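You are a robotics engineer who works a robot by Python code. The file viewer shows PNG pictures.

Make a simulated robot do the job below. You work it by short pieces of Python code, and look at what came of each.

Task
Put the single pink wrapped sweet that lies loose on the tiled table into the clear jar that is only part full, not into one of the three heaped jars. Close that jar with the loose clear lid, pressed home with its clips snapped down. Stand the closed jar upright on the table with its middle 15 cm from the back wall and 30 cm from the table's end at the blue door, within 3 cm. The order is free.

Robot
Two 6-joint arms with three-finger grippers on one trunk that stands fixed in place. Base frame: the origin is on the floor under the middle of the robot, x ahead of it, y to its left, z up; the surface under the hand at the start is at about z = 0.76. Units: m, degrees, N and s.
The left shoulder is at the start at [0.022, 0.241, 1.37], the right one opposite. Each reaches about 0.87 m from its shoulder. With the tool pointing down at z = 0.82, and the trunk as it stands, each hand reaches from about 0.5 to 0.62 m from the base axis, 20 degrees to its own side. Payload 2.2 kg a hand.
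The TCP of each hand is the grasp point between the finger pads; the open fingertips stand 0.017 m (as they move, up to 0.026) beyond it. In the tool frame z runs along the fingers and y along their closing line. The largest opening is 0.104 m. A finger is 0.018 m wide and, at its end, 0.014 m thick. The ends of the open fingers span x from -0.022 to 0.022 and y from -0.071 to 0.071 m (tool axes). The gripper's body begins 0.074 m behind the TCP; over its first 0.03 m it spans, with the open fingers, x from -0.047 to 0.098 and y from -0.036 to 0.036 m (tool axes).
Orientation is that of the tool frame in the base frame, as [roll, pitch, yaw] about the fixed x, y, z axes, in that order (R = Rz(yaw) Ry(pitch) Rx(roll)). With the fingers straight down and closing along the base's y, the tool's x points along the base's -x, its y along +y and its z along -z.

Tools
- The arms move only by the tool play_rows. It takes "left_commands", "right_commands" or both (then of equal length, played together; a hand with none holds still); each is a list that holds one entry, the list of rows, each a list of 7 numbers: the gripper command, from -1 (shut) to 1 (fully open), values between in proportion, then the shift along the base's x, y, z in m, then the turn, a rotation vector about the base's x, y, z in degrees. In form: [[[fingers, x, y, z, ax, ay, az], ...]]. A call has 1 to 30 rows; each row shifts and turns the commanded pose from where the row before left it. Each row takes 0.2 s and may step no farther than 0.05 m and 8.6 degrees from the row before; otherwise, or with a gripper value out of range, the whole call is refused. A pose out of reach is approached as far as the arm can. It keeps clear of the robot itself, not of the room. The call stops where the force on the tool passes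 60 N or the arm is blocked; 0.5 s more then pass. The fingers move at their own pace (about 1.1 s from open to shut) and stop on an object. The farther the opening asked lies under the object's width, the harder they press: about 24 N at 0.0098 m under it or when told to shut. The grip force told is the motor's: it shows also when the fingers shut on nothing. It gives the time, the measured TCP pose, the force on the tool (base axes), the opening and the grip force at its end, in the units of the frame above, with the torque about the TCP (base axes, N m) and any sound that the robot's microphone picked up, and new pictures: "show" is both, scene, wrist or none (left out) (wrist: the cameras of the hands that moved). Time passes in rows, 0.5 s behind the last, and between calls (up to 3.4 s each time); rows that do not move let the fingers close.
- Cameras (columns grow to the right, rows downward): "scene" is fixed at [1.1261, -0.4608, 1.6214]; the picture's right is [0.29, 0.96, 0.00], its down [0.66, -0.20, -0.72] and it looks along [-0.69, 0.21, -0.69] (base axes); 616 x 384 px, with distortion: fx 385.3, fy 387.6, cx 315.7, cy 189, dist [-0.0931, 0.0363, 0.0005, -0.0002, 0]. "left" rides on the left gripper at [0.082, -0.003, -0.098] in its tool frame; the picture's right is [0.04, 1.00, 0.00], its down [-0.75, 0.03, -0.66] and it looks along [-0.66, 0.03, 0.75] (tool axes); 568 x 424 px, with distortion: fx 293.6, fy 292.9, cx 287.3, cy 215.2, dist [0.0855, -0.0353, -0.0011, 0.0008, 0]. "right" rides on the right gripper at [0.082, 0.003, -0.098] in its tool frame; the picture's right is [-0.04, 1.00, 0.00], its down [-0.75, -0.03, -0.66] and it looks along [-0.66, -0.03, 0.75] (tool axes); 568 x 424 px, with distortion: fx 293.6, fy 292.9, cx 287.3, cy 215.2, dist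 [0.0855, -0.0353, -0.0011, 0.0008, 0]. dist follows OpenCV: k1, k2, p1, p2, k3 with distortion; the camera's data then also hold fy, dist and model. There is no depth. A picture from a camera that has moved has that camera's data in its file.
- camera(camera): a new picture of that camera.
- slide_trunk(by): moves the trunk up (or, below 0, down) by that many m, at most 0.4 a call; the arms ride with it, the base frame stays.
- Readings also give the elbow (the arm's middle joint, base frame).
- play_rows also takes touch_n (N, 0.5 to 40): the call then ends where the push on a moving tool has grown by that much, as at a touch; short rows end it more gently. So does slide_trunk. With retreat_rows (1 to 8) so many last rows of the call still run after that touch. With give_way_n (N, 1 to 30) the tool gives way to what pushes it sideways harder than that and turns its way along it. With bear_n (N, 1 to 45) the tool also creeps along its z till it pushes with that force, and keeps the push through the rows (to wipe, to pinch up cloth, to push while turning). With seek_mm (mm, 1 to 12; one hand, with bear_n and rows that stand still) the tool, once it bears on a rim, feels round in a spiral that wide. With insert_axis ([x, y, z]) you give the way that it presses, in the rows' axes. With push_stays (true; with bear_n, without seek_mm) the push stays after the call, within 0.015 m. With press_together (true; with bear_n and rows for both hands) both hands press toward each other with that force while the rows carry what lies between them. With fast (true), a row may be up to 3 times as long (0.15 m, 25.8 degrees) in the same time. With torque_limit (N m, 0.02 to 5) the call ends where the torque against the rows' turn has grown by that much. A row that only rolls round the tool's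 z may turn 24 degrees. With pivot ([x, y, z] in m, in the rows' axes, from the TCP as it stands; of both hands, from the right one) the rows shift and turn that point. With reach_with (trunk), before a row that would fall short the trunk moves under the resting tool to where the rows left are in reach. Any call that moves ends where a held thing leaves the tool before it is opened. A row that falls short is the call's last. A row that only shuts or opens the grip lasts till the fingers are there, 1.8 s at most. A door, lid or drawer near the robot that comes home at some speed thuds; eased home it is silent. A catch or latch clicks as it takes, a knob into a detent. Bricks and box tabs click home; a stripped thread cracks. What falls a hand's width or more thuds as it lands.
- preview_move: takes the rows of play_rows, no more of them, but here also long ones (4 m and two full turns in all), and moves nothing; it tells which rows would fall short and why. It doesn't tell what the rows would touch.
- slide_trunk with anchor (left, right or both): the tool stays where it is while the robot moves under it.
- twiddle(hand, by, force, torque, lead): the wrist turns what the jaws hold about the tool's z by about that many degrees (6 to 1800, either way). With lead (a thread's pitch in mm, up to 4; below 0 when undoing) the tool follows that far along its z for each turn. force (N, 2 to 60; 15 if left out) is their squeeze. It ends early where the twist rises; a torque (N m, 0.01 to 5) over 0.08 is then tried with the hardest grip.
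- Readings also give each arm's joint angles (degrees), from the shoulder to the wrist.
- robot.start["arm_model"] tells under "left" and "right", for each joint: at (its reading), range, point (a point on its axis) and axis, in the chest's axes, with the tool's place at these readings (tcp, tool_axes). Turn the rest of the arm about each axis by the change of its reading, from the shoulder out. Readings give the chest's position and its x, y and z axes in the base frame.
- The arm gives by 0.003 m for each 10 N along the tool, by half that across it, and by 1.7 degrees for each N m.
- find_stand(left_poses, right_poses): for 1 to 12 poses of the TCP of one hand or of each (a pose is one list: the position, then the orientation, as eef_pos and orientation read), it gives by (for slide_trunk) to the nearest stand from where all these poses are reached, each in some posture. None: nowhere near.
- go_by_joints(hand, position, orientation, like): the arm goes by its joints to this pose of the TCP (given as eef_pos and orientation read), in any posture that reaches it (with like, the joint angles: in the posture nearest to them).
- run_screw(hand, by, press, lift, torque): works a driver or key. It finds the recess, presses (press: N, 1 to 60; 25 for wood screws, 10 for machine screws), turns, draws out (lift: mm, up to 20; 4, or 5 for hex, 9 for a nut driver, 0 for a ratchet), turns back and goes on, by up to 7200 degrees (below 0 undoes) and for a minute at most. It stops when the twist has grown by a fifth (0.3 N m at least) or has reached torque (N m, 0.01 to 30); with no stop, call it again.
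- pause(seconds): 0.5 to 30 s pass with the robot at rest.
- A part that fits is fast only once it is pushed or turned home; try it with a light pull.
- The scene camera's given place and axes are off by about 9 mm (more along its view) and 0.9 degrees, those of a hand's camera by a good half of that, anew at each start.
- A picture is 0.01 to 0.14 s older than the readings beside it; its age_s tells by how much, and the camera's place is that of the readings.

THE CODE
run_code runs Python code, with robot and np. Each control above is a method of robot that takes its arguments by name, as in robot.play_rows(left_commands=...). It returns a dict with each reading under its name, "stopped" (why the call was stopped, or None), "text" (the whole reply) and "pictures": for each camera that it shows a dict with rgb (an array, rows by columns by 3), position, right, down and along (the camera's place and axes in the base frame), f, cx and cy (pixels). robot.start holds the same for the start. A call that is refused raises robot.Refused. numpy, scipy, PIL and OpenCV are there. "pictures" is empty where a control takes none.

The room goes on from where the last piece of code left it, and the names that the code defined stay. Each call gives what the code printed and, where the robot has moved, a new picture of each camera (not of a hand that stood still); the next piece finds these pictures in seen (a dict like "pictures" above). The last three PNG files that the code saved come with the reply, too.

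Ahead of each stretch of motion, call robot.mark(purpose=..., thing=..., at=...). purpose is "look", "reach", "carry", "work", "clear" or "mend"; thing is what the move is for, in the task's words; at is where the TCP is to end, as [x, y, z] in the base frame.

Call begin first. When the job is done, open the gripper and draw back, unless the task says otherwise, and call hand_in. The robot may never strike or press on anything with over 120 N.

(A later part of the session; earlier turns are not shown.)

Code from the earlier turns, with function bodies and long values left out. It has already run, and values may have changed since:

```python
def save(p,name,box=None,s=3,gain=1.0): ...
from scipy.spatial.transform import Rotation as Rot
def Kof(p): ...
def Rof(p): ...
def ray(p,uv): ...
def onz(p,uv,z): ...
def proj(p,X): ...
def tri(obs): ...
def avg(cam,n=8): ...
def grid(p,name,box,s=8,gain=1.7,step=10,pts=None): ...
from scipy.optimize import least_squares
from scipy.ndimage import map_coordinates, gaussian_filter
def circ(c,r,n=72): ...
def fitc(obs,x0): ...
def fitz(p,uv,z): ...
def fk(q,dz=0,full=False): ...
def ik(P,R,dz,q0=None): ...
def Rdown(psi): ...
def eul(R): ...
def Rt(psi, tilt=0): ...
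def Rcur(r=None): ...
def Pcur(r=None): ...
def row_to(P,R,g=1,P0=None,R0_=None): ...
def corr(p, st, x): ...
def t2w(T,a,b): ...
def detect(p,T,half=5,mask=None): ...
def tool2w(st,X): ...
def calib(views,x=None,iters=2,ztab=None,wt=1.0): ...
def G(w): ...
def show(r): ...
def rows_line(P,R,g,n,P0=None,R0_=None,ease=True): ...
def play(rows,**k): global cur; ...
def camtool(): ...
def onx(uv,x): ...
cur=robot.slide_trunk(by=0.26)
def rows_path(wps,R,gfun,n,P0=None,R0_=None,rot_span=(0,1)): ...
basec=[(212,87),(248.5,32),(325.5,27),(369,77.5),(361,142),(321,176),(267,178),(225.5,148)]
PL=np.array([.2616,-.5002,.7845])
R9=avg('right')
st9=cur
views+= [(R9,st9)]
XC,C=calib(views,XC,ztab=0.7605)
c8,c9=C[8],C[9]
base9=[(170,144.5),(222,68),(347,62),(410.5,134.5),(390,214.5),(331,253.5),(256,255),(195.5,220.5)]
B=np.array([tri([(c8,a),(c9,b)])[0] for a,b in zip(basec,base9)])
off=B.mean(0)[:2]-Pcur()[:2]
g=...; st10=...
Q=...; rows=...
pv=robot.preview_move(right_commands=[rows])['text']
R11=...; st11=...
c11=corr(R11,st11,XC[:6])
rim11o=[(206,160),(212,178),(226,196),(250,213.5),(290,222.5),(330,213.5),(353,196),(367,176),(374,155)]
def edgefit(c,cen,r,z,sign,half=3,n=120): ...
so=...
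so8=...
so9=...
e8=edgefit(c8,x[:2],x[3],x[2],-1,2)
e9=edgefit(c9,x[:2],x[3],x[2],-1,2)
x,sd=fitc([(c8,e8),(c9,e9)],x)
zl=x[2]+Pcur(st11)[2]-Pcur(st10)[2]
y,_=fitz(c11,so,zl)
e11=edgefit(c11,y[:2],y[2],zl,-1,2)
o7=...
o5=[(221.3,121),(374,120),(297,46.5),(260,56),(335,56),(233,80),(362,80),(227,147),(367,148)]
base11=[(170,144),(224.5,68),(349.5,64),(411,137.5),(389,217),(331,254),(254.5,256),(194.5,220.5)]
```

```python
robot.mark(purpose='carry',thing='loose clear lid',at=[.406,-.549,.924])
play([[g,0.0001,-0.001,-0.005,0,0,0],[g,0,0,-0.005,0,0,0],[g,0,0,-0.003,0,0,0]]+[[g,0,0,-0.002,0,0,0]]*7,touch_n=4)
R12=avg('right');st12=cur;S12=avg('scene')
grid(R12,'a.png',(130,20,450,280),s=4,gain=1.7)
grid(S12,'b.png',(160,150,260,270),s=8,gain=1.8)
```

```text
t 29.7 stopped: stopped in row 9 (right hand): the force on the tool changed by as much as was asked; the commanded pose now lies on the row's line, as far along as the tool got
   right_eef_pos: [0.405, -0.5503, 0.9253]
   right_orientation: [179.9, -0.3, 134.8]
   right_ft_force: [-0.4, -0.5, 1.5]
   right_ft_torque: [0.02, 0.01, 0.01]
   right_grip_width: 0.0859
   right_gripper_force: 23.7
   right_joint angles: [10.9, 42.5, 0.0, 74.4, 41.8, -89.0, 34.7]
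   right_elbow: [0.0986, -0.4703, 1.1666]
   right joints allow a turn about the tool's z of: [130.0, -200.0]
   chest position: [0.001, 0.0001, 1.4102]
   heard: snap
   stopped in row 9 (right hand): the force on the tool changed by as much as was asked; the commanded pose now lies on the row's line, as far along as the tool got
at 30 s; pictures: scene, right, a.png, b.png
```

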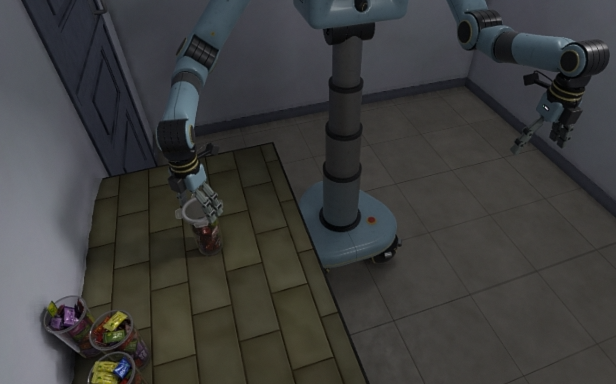

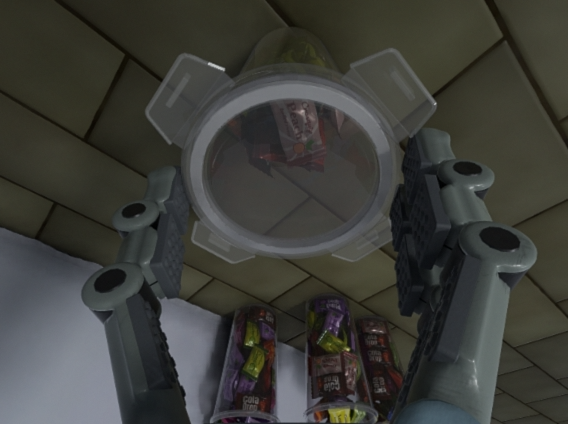

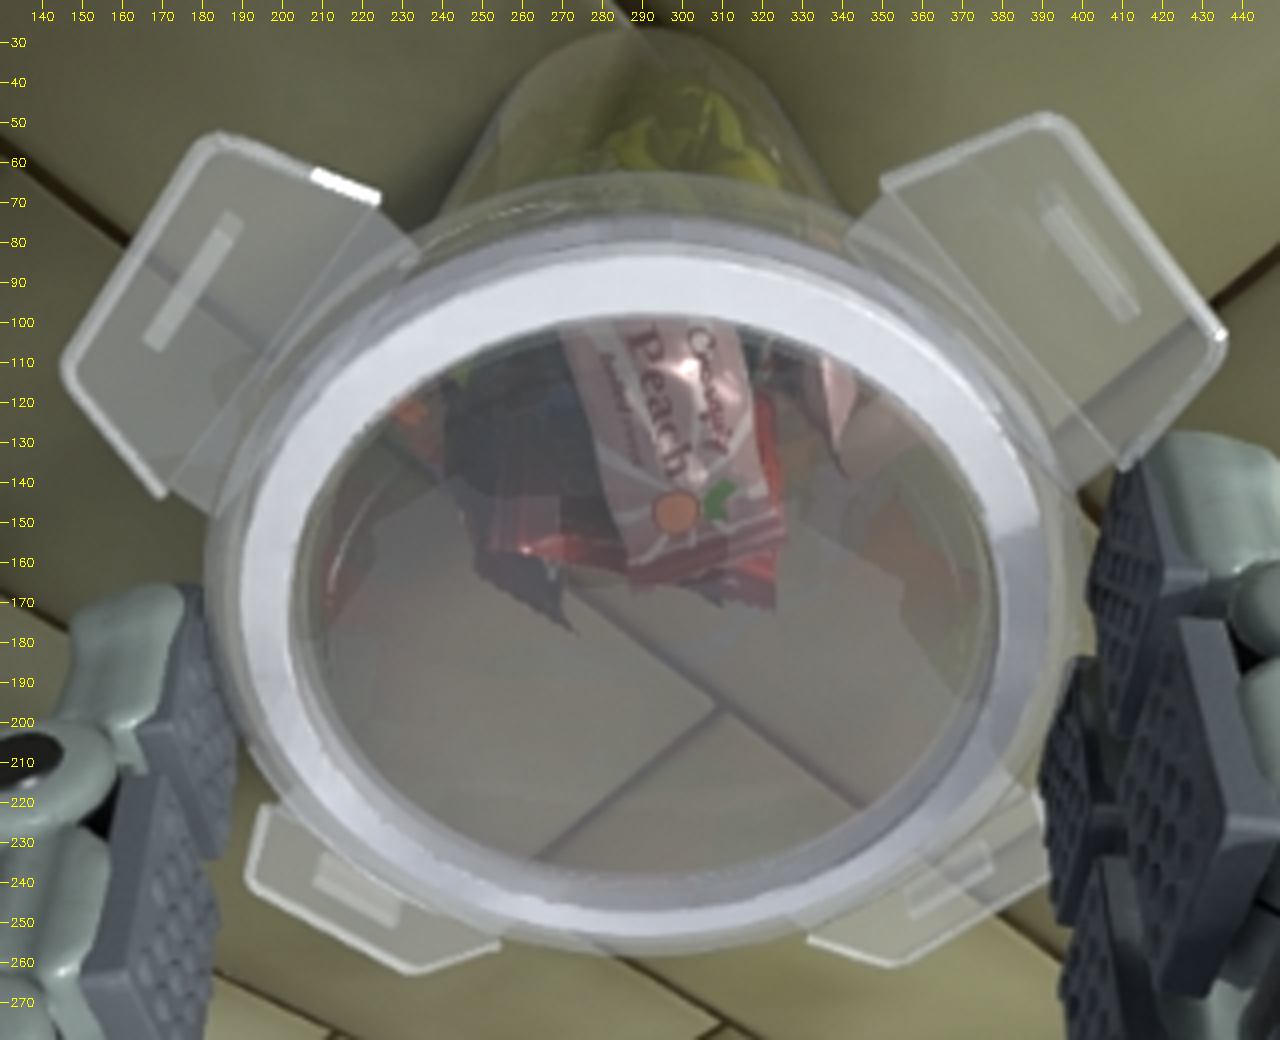

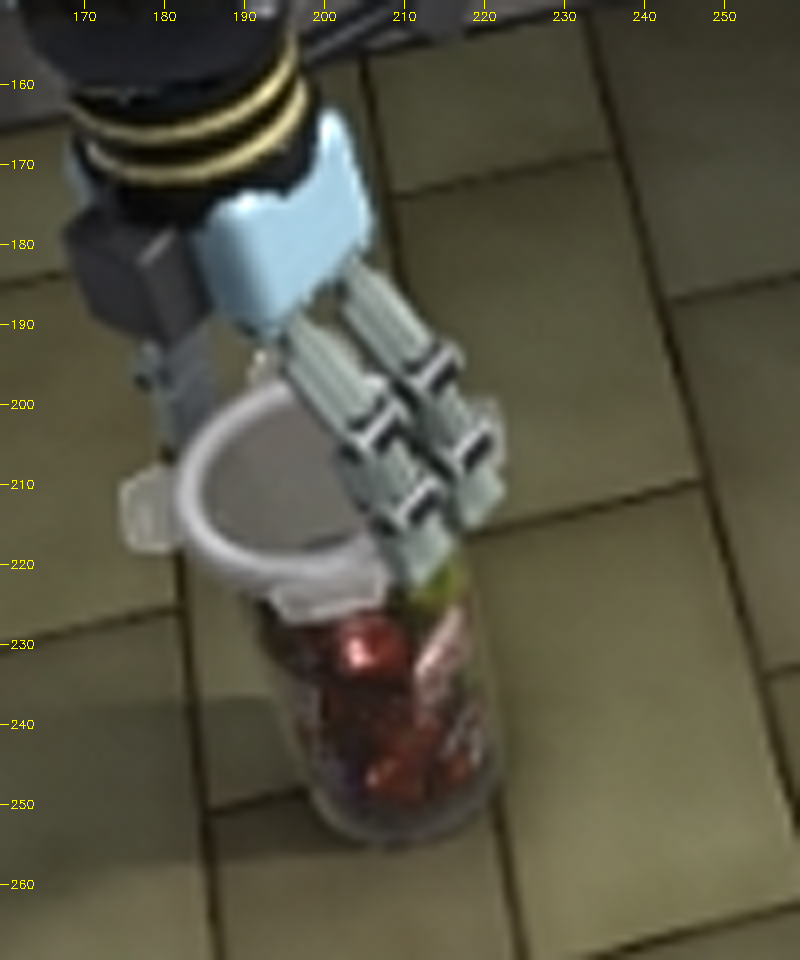

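```python
robot.mark(purpose='work',thing='loose clear lid',at=[.405,-.550,.923])
play([[g,0,0,-0.0015,0,0,0]]*6,touch_n=16)
R13=avg('right');st13=cur;S13=avg('scene')
grid(R13,'a.png',(130,20,450,280),s=4,gain=1.7)
grid(S13,'b.png',(160,150,260,270),s=8,gain=1.8)
```

```text
t 31.5 stopped: stopped in row 6 (right hand): the force on the tool changed by as much as was asked; the commanded pose now lies on the row's line, as far along as the tool got
   right_eef_pos: [0.4064, -0.5492, 0.927]
   right_orientation: [179.9, -0.2, 134.8]
   right_ft_force: [0.6, -1.3, 2.2]
   right_ft_torque: [-0.01, -0.02, 0.01]
   right_grip_width: 0.0859
   right_gripper_force: 23.9
   right_joint angles: [11.0, 42.4, 0.0, 74.2, 41.7, -89.0, 34.6]
   right_elbow: [0.0986, -0.4703, 1.1666]
   right joints allow a turn about the tool's z of: [130.0, -200.0]
   chest position: [0.0009, 0.0014, 1.4096]
   stopped in row 6 (right hand): the force on the tool changed by as much as was asked; the commanded pose now lies on the row's line, as far along as the tool got
at 32 s; pictures: scene, a.png, b.png
```

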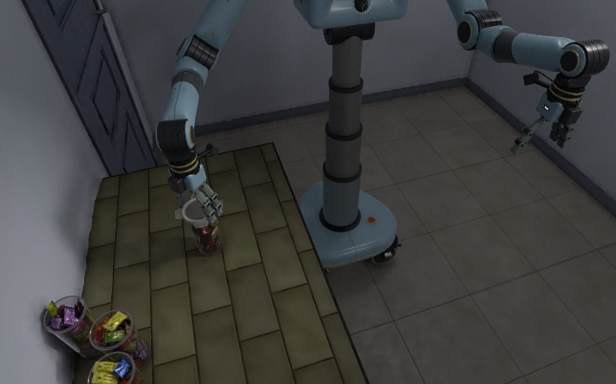

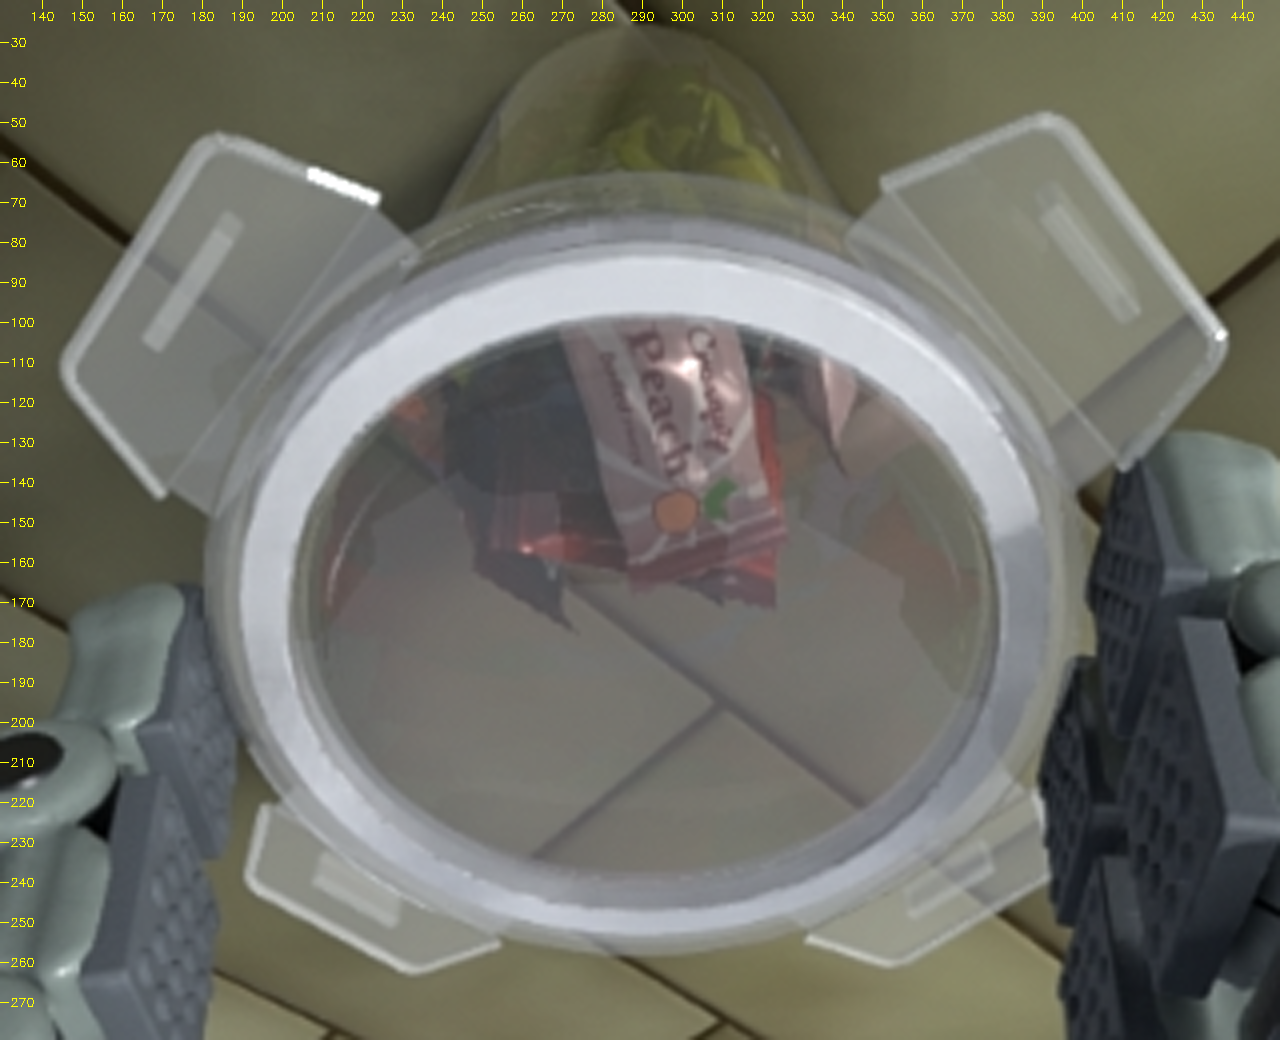

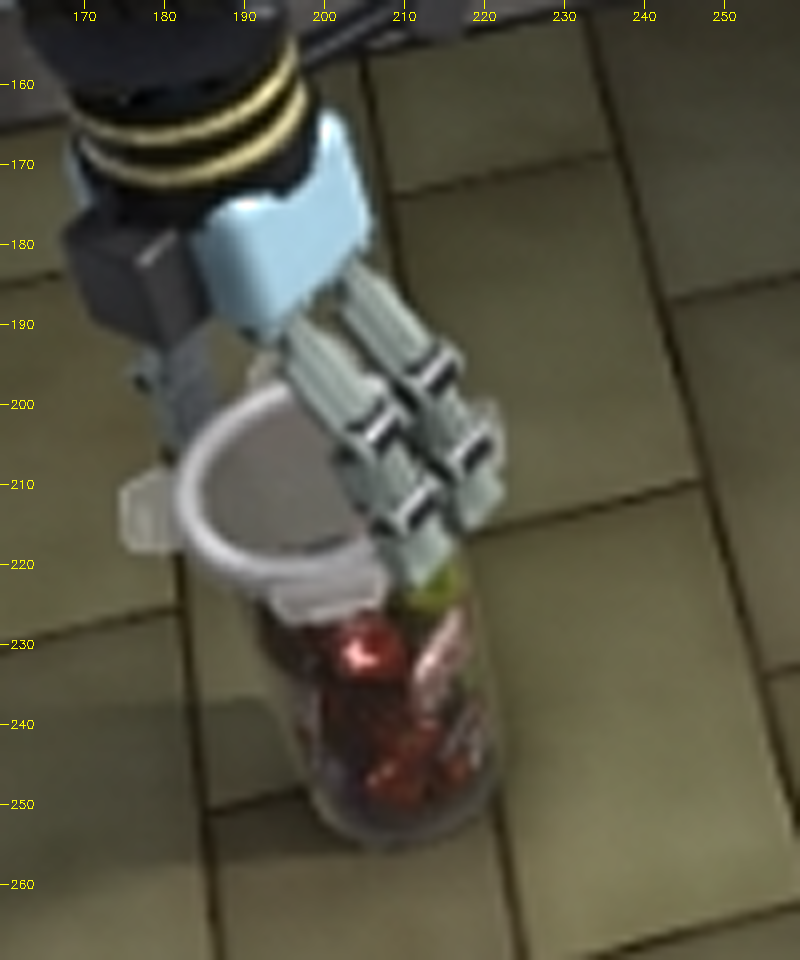

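```python
c12=corr(R12,st12,XC[:6]);c13=corr(R13,st13,XC[:6])
for c,st in ((c12,st12),(c13,st13)):
    B=onz(c,base11,0.7668+Pcur(st)[2]-Pcur(st10)[2]);m=B.mean(0);M=(B[0::2]+B[1::2])/2-m
    print(m,np.degrees(np.arctan2(M[:,1],M[:,0])),np.linalg.norm(M,axis=1),m-Pcur(st))
g=G(0.094)
robot.mark(purpose='reach',thing='clips of the lid',at=[.405,-.548,.940])
play([[g,0,0,0,0,0,0],[g,0,0,0.008,0,0,0],[g,0,0,0.007,0,0,0]]+[[g,-0.0002,0.00025,0,0,0,7.35]]*6)
R14=avg('right');st14=cur;S14=avg('scene')
grid(R14,'a.png',(110,20,470,290),s=3.8,gain=1.7)
grid(S14,'b.png',(160,150,260,270),s=8,gain=1.8)
```

```text
[ 0.4035 -0.5485  0.9078] [178.9534  89.008   -0.7    -91.0151] [0.0472 0.0473 0.0473 0.0476] [-0.0015  0.0018 -0.0175]
[ 0.4031 -0.5494  0.9095] [178.8299  88.9908  -0.7833 -91.0515] [0.0472 0.0473 0.0473 0.0476] [-0.0033 -0.0002 -0.0175]
t 34.0 stopped: None
   right_eef_pos: [0.4041, -0.5498, 0.9396]
   right_orientation: [179.9, -0.2, 179.1]
   right_ft_force: [1.1, -1.0, -0.3]
   right_ft_torque: [-0.01, 0.02, 0.0]
   right_grip_width: 0.094
   right_gripper_force: 0.1
   right_joint angles: [10.3, 43.9, 0.0, 76.9, 43.1, -90.7, -8.1]
   right_elbow: [0.0959, -0.4775, 1.1716]
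   right joints allow a turn about the tool's z of: [180.0, -160.0]
   chest position: [0.0014, 0.001, 1.4097]
at 34 s; pictures: scene, right, a.png, b.png
```

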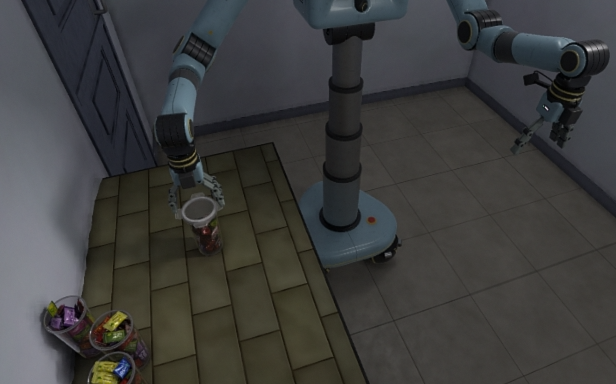

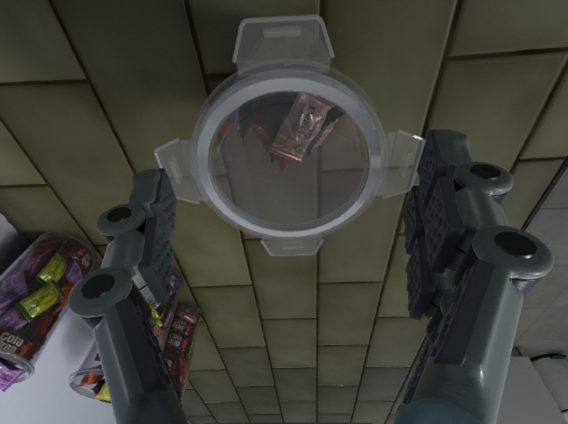

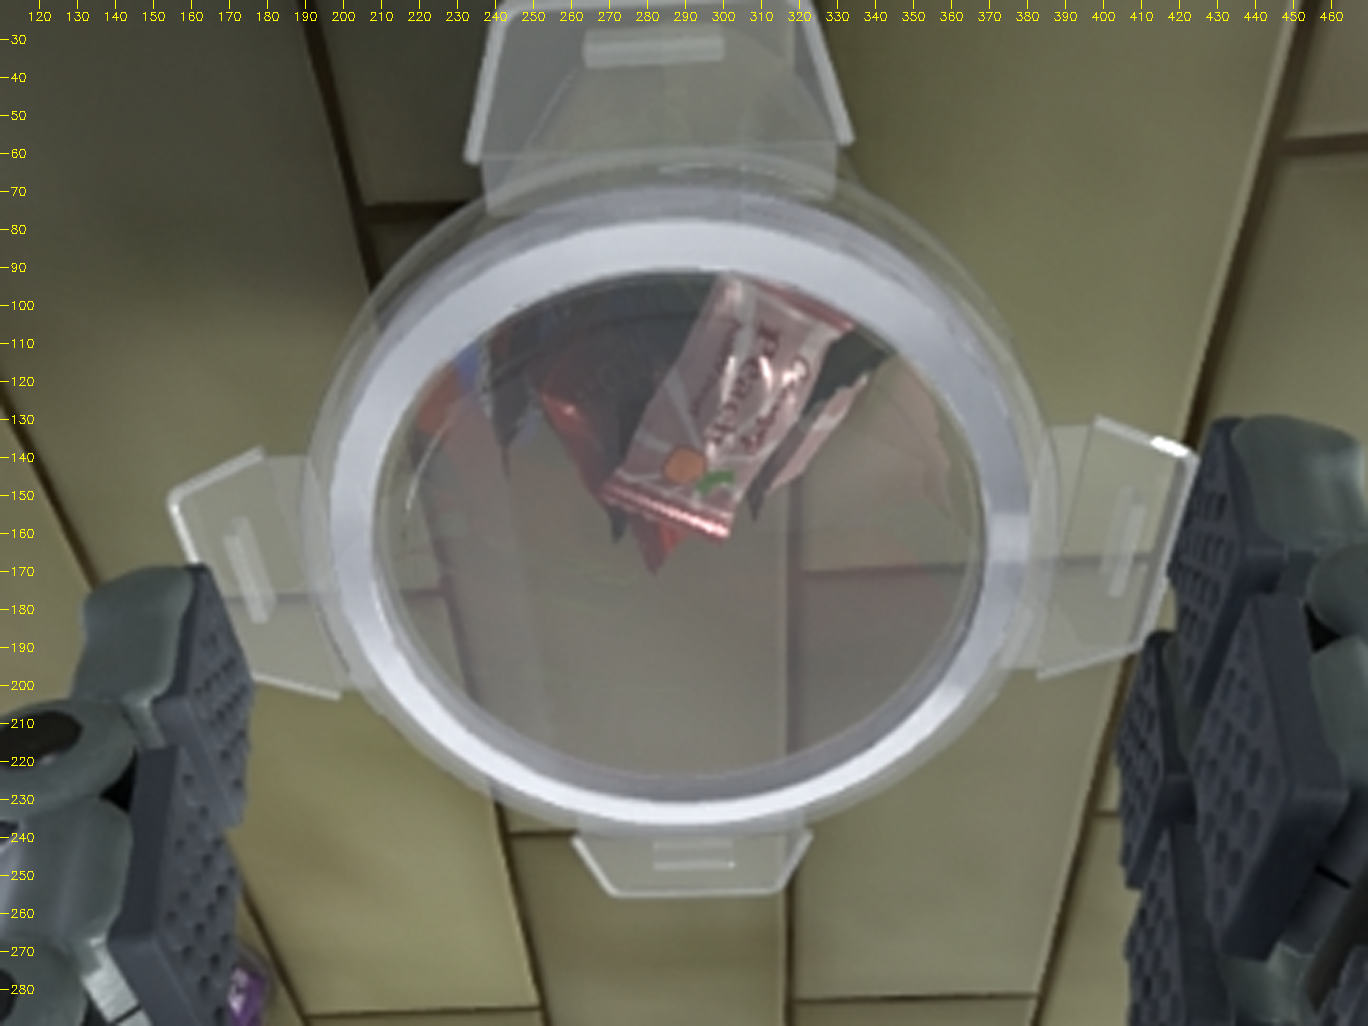

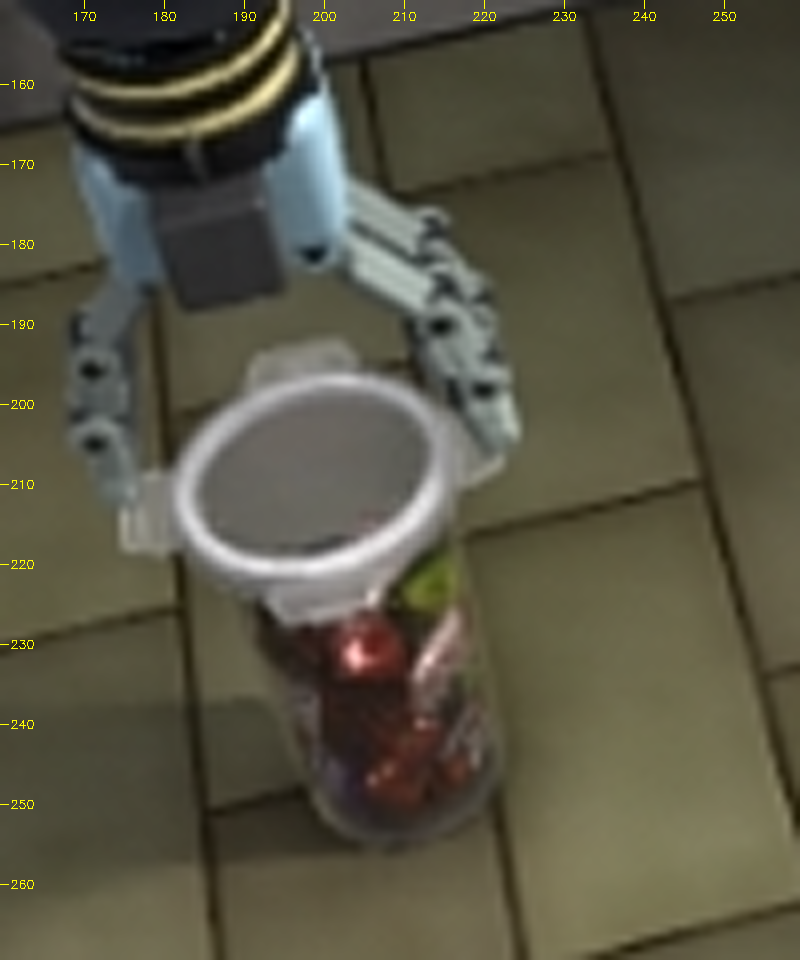

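```python
ct=camtool()
def lidpose(uv,ang,r=0.0473,hw=0.0184):
    M=[]
    for a,sg in ang:
        a=np.radians(a);M.append([r*np.cos(a)-sg*hw*np.sin(a),r*np.sin(a)+sg*hw*np.cos(a),0])
    M=np.array(M)
    s=least_squares(lambda x:(proj(ct,Rot.from_rotvec(x[3:]).apply(M)+x[:3])-uv).ravel(),[0,0,0.03,0,0,0]);return s.x[:3],np.degrees(s.x[3:]),np.std(s.fun)
base14=np.array([(232.5,62.5),(334,57),(398.5,129.5),(383,198.5),(323,238),(260.5,240),(199.5,203.5),(178.5,138)])
p,r,sd=lidpose(base14,[(0,-1),(0,1),(90,-1),(90,1),(180,-1),(180,1),(270,-1),(270,1)]);print(p,r,sd)
print(lidpose(np.array(base11),[(-45,-1),(-45,1),(45,-1),(45,1),(135,-1),(135,1),(225,-1),(225,1)]))
print('tips',onx([(164,168.5),(176.5,200),(429,131),(417,171),(412,187),(403,216)],[.009,-.009,.022,.004,-.004,-.022]))
print('clip tips',onz(ct,[(154,151),(425,140),(410,191),(271,256),(315,255)],p[2]))
print('world',tool2w(st14,[p]))
```

```text
[-0.002  -0.0009  0.0318] [0.0403 0.3702 0.0403] 0.2631073909515732
(array([0.0001, 0.0001, 0.0178]), array([ 0.3796, -0.4376,  0.8506]), np.float64(0.45093037935078406))
tips [[ 0.009  -0.0528  0.0192]
 [-0.009  -0.0534  0.0205]
 [ 0.022   0.0527  0.0178]
 [ 0.004   0.0531  0.0186]
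 [-0.004   0.0529  0.0184]
 [-0.022   0.0532  0.0196]]
clip tips [[ 0.0104 -0.0609  0.0318]
 [ 0.0109  0.0587  0.0318]
 [-0.0164  0.0587  0.0318]
 [-0.0635 -0.0143  0.0318]
 [-0.0634  0.0128  0.0318]]
world [[ 0.406  -0.5507  0.9078]]
at 34 s; pictures: none, as the robot has not moved
```

```python
robot.mark(purpose='work',thing='clips of the lid',at=[.406,-.5507,.915])
play([[g,0.002,-0.0009,-0.006,0,0,0],[g,0,0,-0.005,0,0,0]]+[[g,0,0,-0.0028,0,0,0]]*5,touch_n=25)
R15=avg('right');st15=cur;S15=avg('scene')
grid(R15,'a.png',(110,20,470,300),s=3.8,gain=1.7)
grid(S15,'b.png',(160,150,260,270),s=8,gain=1.8)
```

```text
t 35.9 stopped: None
   right_eef_pos: [0.4063, -0.5499, 0.916]
   right_orientation: [-179.9, -0.1, 178.8]
   right_ft_force: [0.4, -0.9, 5.0]
   right_ft_torque: [-0.09, 0.0, -0.01]
   right_grip_width: 0.0952
   right_gripper_force: 3.2
   right_joint angles: [11.4, 41.4, 0.0, 72.7, 40.3, -88.1, -10.2]
   right_elbow: [0.1013, -0.4688, 1.1602]
   right joints allow a turn about the tool's z of: [180.0, -160.0]
   chest position: [0.001, 0.0013, 1.4097]
at 36 s; pictures: scene, right, a.png, b.png
```

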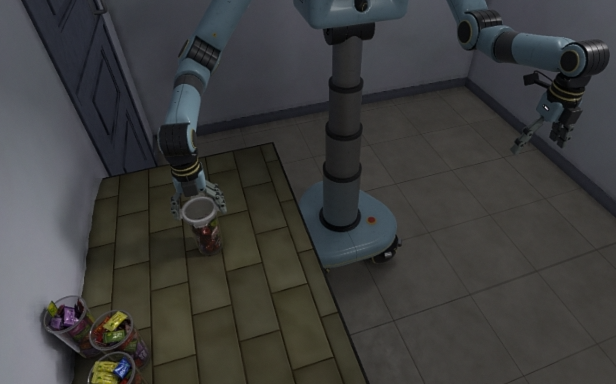

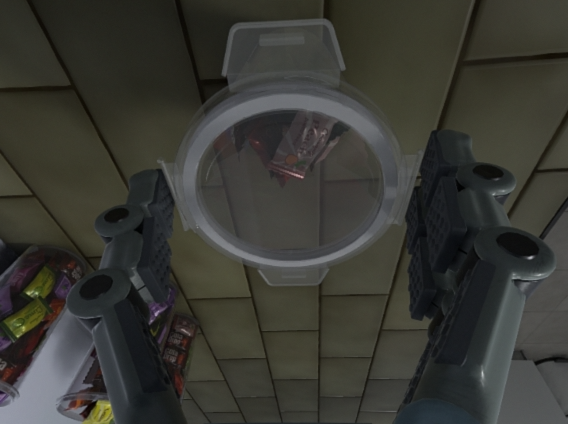

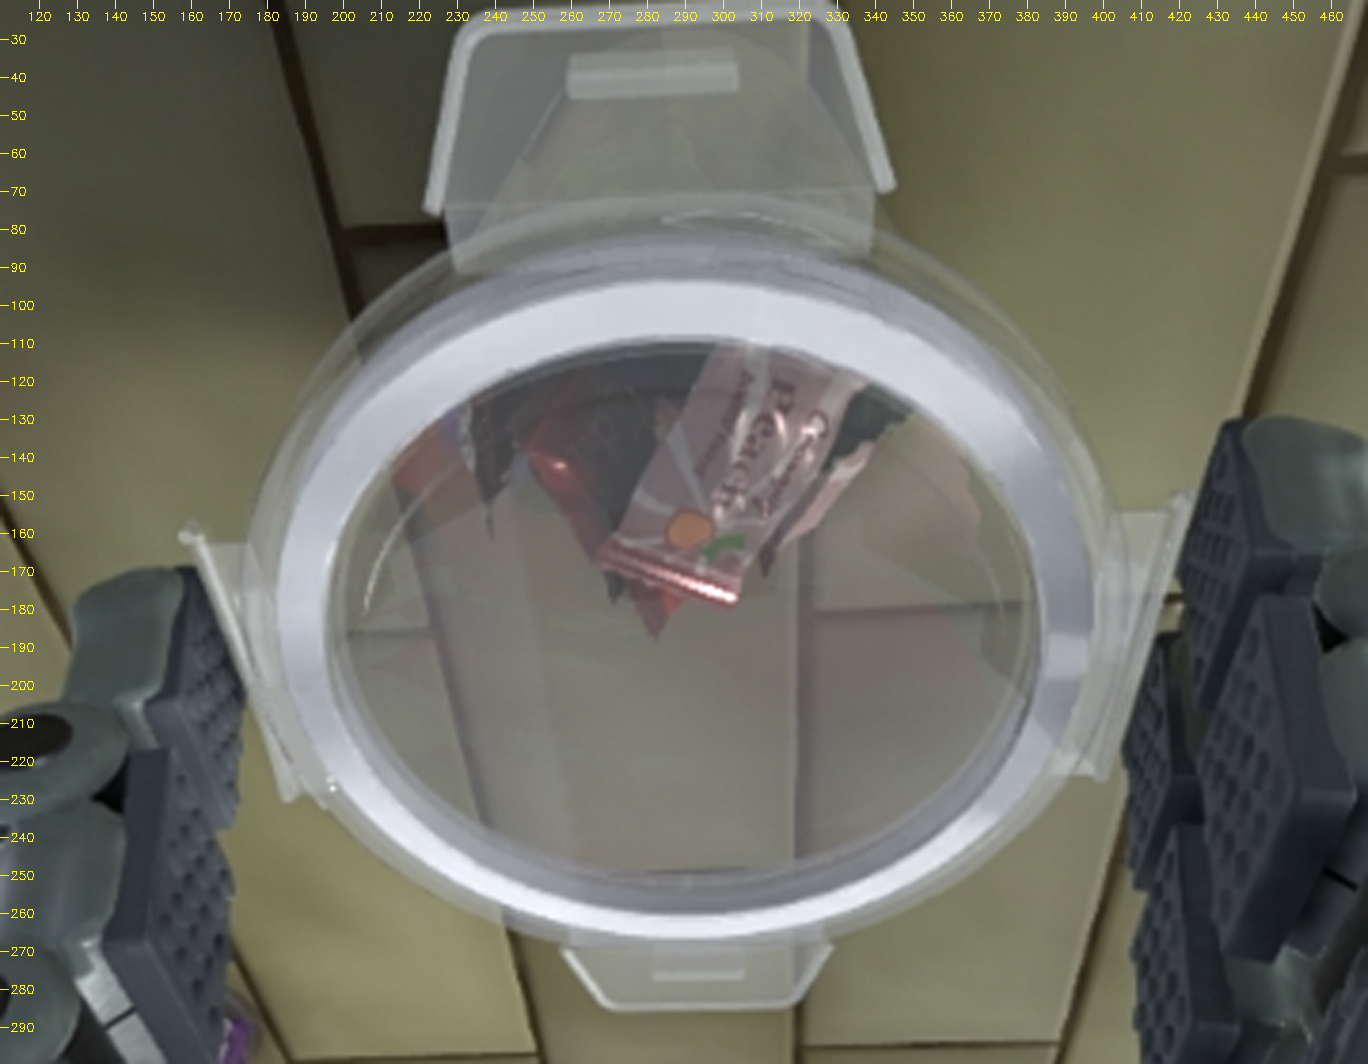

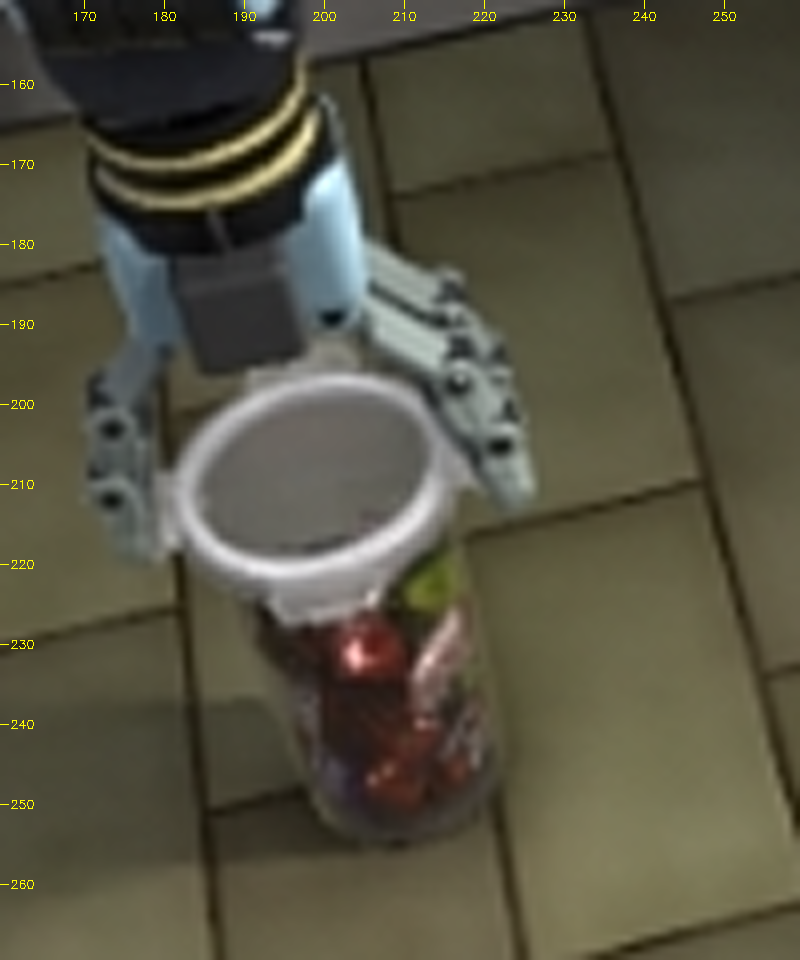

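```python
robot.mark(purpose='work',thing='clips of the lid',at=[.406,-.5507,.916])
g=G(0.07)
play([[g,0,0,0.001,0,0,0],[g,0,0,0,0,0,0],[g,0,0,0,0,0,0]])
R16=avg('right');st16=cur;S16=avg('scene')
grid(R16,'a.png',(110,20,470,300),s=3.8,gain=1.7)
grid(S16,'b.png',(160,150,260,270),s=8,gain=1.8)
```

```text
t 37.1 stopped: None
   right_eef_pos: [0.4061, -0.5502, 0.9155]
   right_orientation: [-179.9, -0.2, 178.8]
   right_ft_force: [-0.4, -0.1, 1.5]
   right_mean force: [-0.31, -0.45, 1.55]
   right_ft_torque: [-0.14, 0.03, -0.02]
   right_grip_width: 0.0928
   right_gripper_force: 23.1
   right_joint angles: [11.3, 41.4, 0.0, 72.7, 40.4, -88.1, -10.2]
   right_elbow: [0.0999, -0.4688, 1.1605]
   right joints allow a turn about the tool's z of: [180.0, -160.0]
   chest position: [0.0012, 0.0011, 1.4097]
   heard: click, click
at 37 s; pictures: scene, a.png, b.png
```

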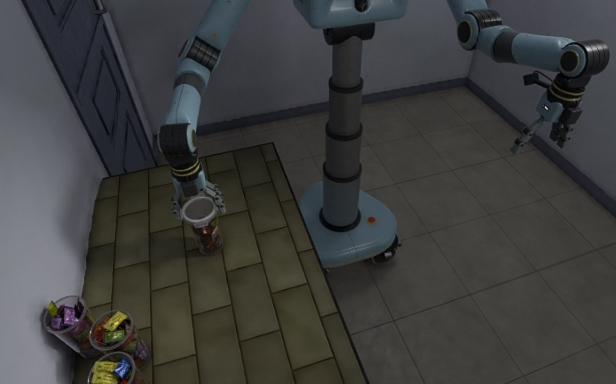

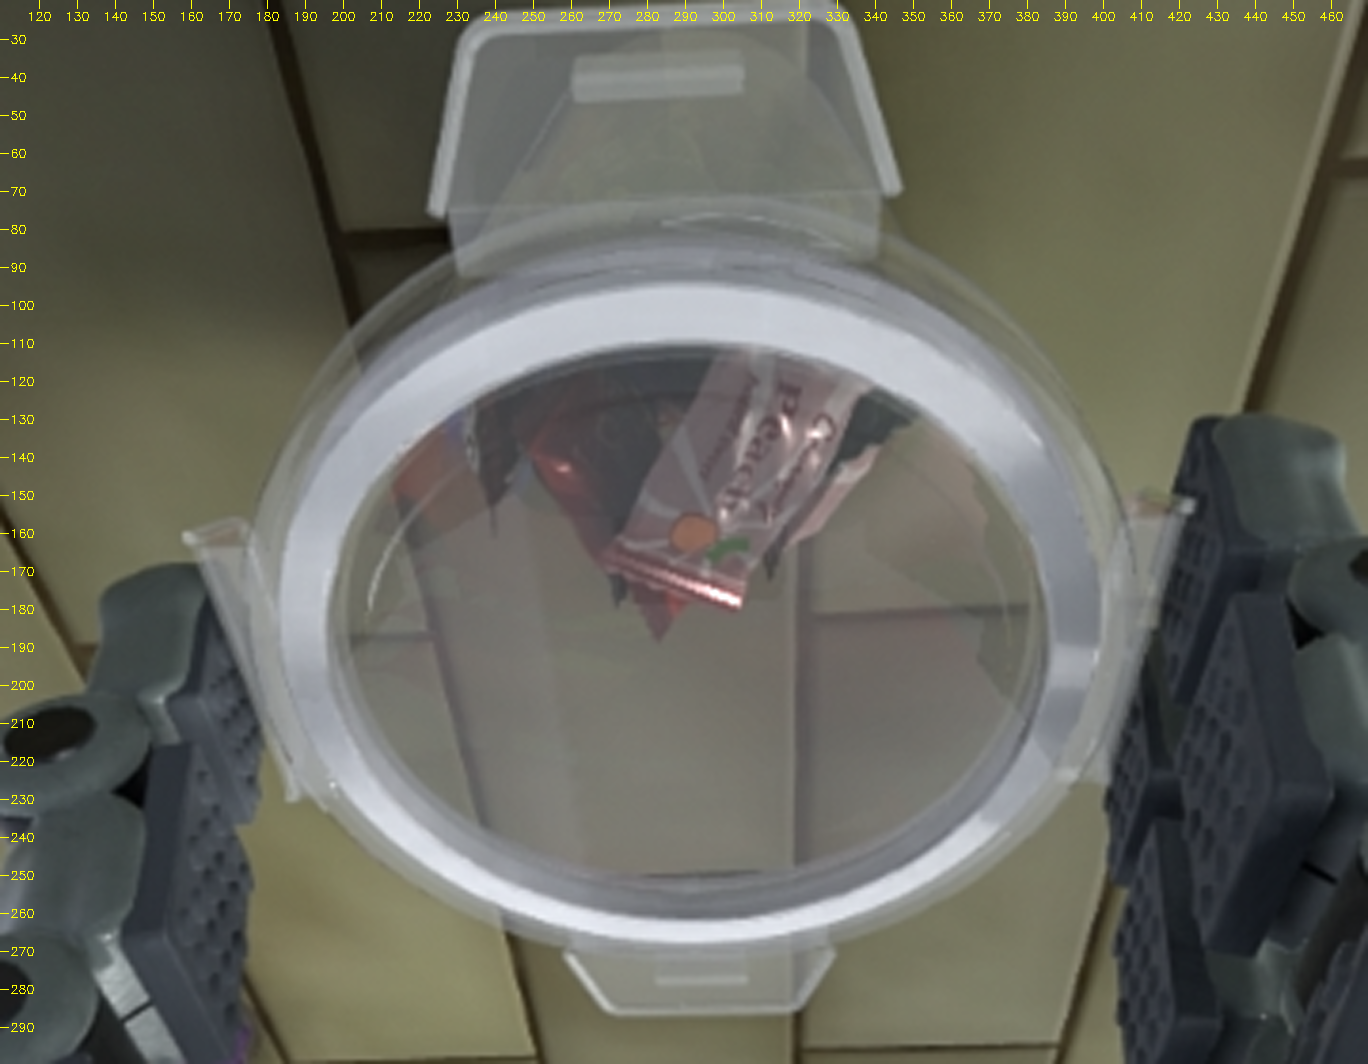

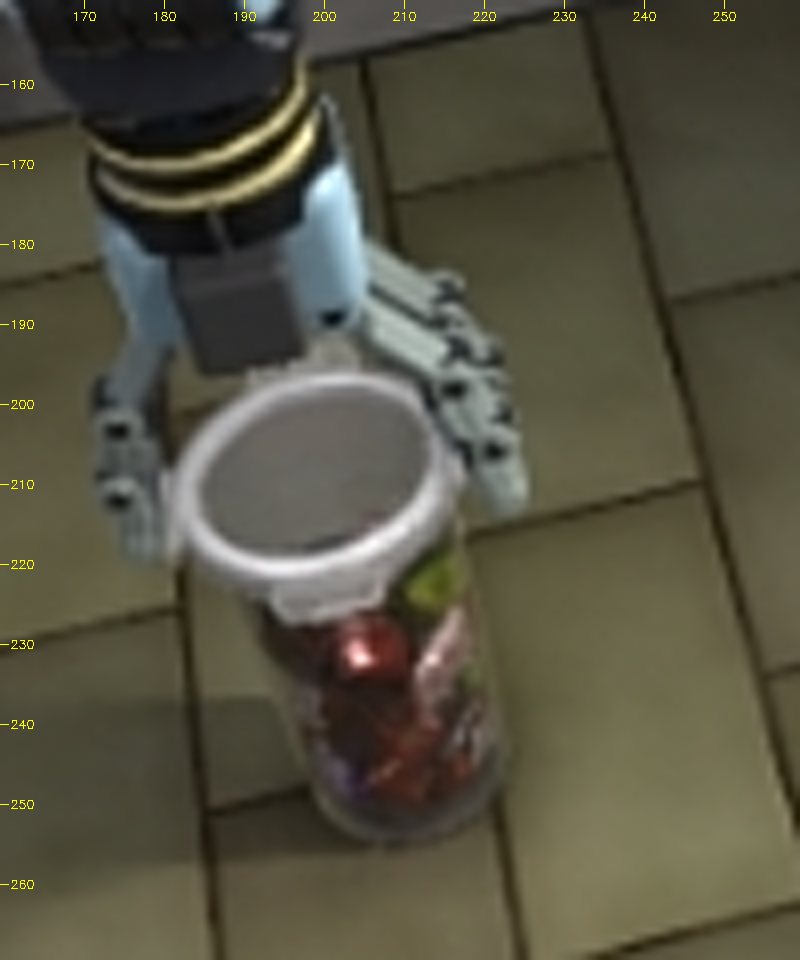

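```python
g1=G(0.098); g=G(0.094)
rows=[[g1,0,0,0,0,0,0],[g1,0,0,0.011,0,0,0],[g1,0,0,0.012,0,0,0]]+[[g,0,0,0,0,0,-90/11]]*11
pv=robot.preview_move(right_commands=[rows+[[g,0,0,-0.023,0,0,0],[g,0,0,0.03,0,0,0],[g,-0.105,-0.195,0,0,0,0],[g,0,0,-0.035,0,0,0]]])['text'];print(pv)
if 'every row' in pv:
    robot.mark(purpose='reach',thing='clips of the lid',at=[.406,-.550,.939])
    play(rows)
    R17=avg('right');st17=cur;S17=avg('scene')
    grid(R17,'a.png',(110,20,470,290),s=3.8,gain=1.7)
    grid(S17,'b.png',(160,150,260,270),s=8,gain=1.8)
```

```text
every row is in reach
t 40.6 stopped: None
   right_eef_pos: [0.4059, -0.5506, 0.9393]
   right_orientation: [-179.8, -0.2, 89.0]
   right_ft_force: [-0.2, 0.3, 0.6]
   right_ft_torque: [0.02, 0.03, -0.01]
   right_grip_width: 0.0934
   right_gripper_force: 0.0
   right_joint angles: [10.9, 43.6, 0.0, 76.2, 42.8, -90.7, 81.5]
   right_elbow: [0.097, -0.4788, 1.1707]
   right joints allow a turn about the tool's z of: [90.0, -250.0]
   chest position: [0.0013, 0.001, 1.4096]
at 41 s; pictures: scene, right, a.png, b.png
```

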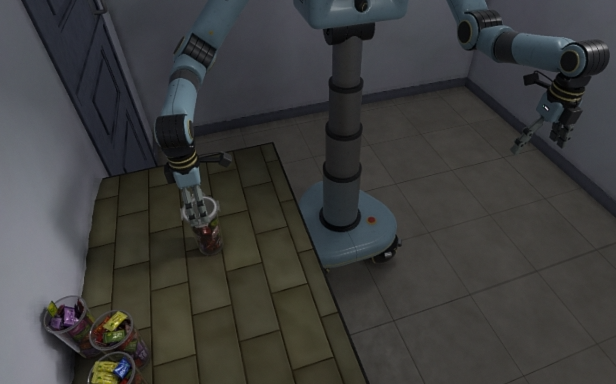

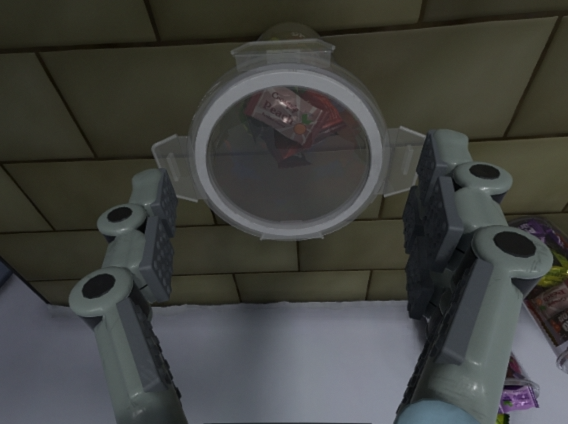

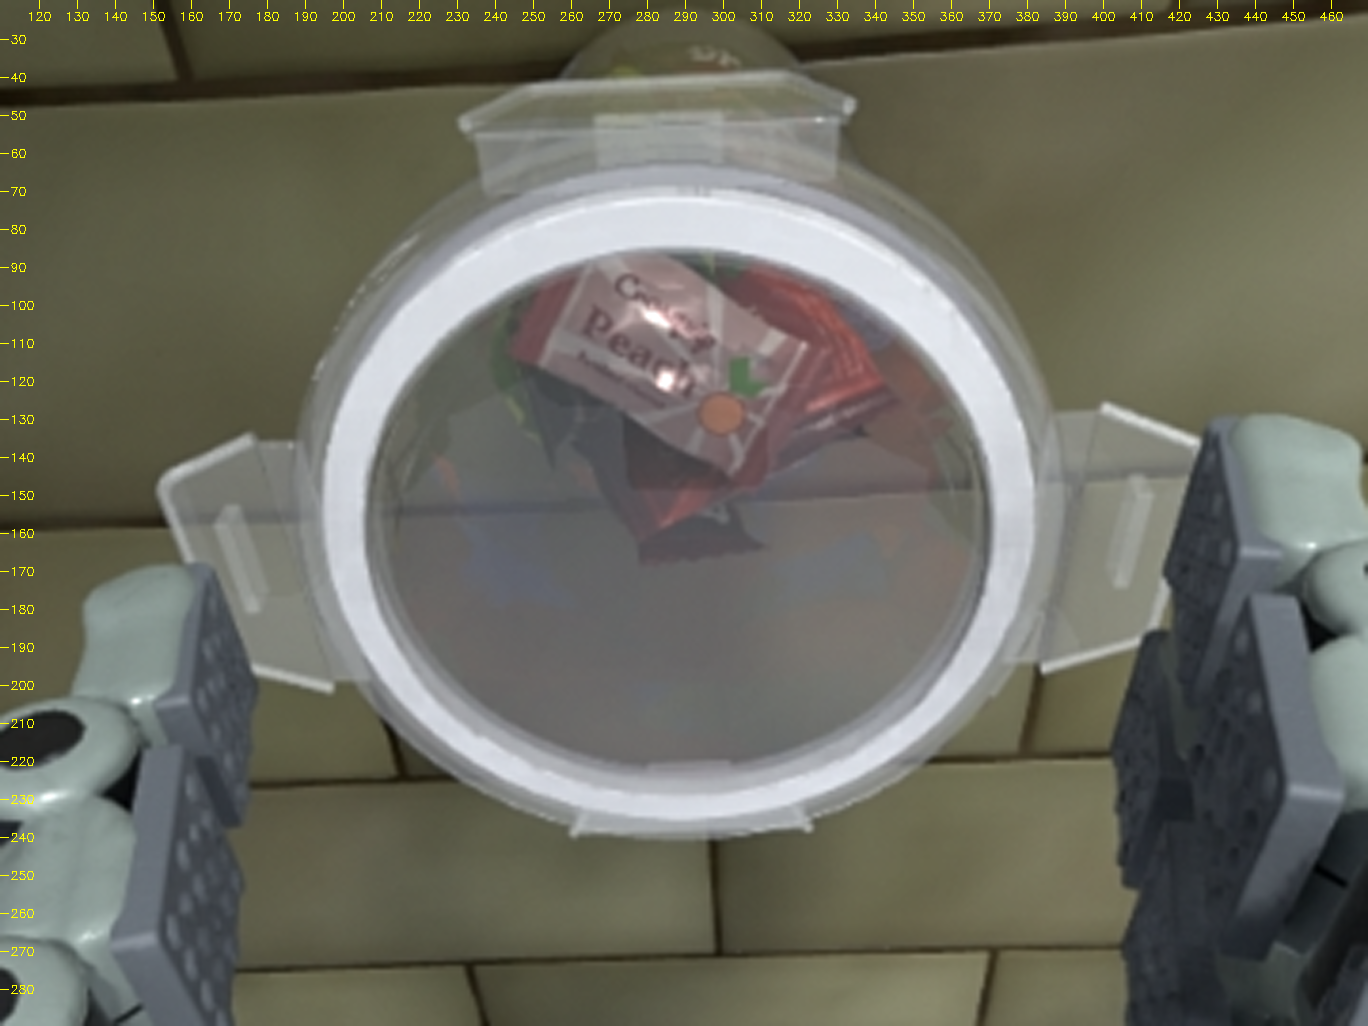

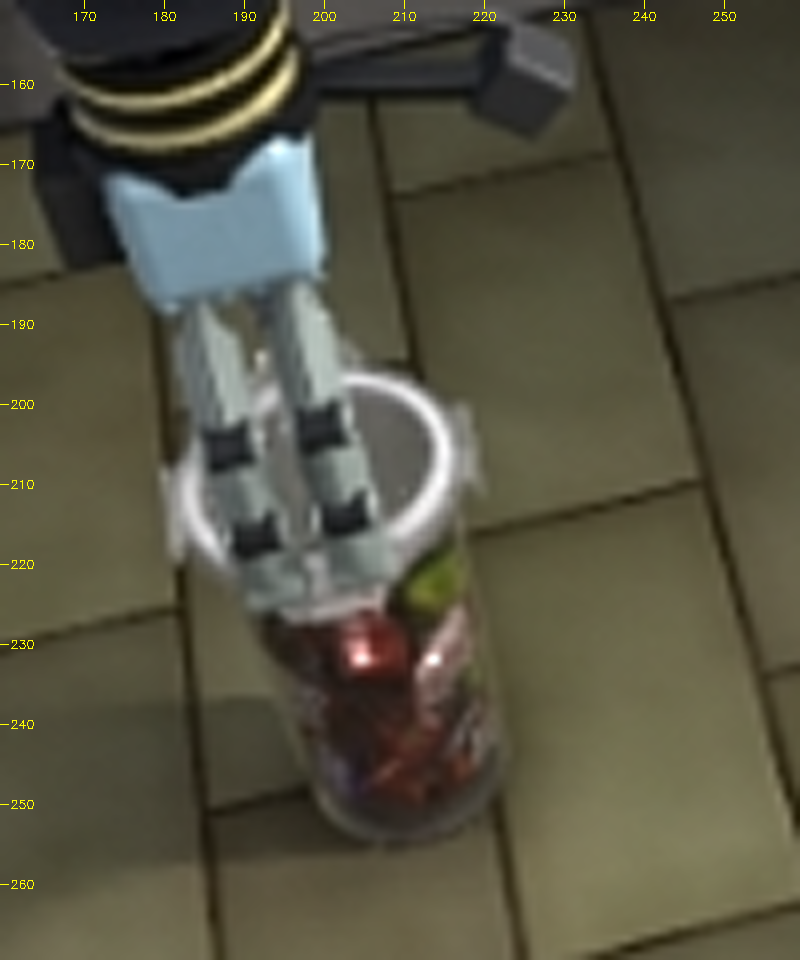

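```python
uv=np.array([(400,126),(384,196.5),(197.5,201.5),(176,134)])
M=np.array([[.0184,.0473,0],[-.0184,.0473,0],[-.0184,-.0473,0],[.0184,-.0473,0]])
s=least_squares(lambda x:(proj(ct,Rot.from_rotvec([0,0,x[3]]).apply(M)+x[:3])-uv).ravel(),[0,0,0.03,0]);print(s.x,np.std(s.fun))
d=Rcur()@np.r_[s.x[:2],0];print(d)
dz=s.x[2]-0.0068
assert np.linalg.norm(d)<0.004 and 0.02<dz<0.027
robot.mark(purpose='work',thing='clips of the lid',at=[.406,-.550,.915])
play([[g,float(d[0]),float(d[1]),-0.005,0,0,0],[g,0,0,-0.005,0,0,0]]+[[g,0,0,-float(dz-0.01)/5,0,0,0]]*5,touch_n=25)
if cur['stopped'] is None:
    g=G(0.07)
    play([[g,0,0,0.001,0,0,0],[g,0,0,0,0,0,0],[g,0,0,0,0,0,0]])
R18=avg('right');st18=cur;S18=avg('scene')
grid(R18,'a.png',(110,20,470,300),s=3.8,gain=1.7)
grid(S18,'b.png',(160,150,260,270),s=8,gain=1.8)
grid(R17,'c.png',(0,230,300,350),s=4.5,gain=1.7)
```

```text
[ 0.0002 -0.001   0.0307  0.0032] 0.13599541691474856
[-0.001   0.0002  0.    ]
t 42.5 stopped: None
   right_eef_pos: [0.4047, -0.5493, 0.917]
   right_orientation: [-179.9, -0.2, 89.1]
   right_ft_force: [-0.9, -1.1, 4.6]
   right_ft_torque: [-0.01, 0.04, -0.02]
   right_grip_width: 0.0946
   right_gripper_force: 2.6
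   right_joint angles: [11.1, 41.7, 0.0, 73.1, 40.9, -88.2, 79.6]
   right_elbow: [0.0982, -0.4667, 1.1667]
   right joints allow a turn about the tool's z of: [90.0, -250.0]
   chest position: [0.001, 0.0014, 1.4097]
t 43.7 stopped: None
   right_eef_pos: [0.405, -0.5496, 0.9173]
   right_orientation: [-179.9, -0.2, 89.1]
   right_ft_force: [-0.8, -0.4, 0.7]
   right_mean force: [0.27, -0.03, 1.76]
   right_ft_torque: [0.0, 0.02, 0.04]
   right_grip_width: 0.0921
   right_gripper_force: 23.9
   right_joint angles: [11.1, 41.6, 0.0, 73.0, 40.8, -88.1, 79.6]
   right_elbow: [0.0982, -0.4667, 1.1667]
   right joints allow a turn about the tool's z of: [90.0, -250.0]
   chest position: [0.0012, 0.0012, 1.4096]
   heard: click, click
at 44 s; pictures: scene, right, a.png, b.png, c.png
```

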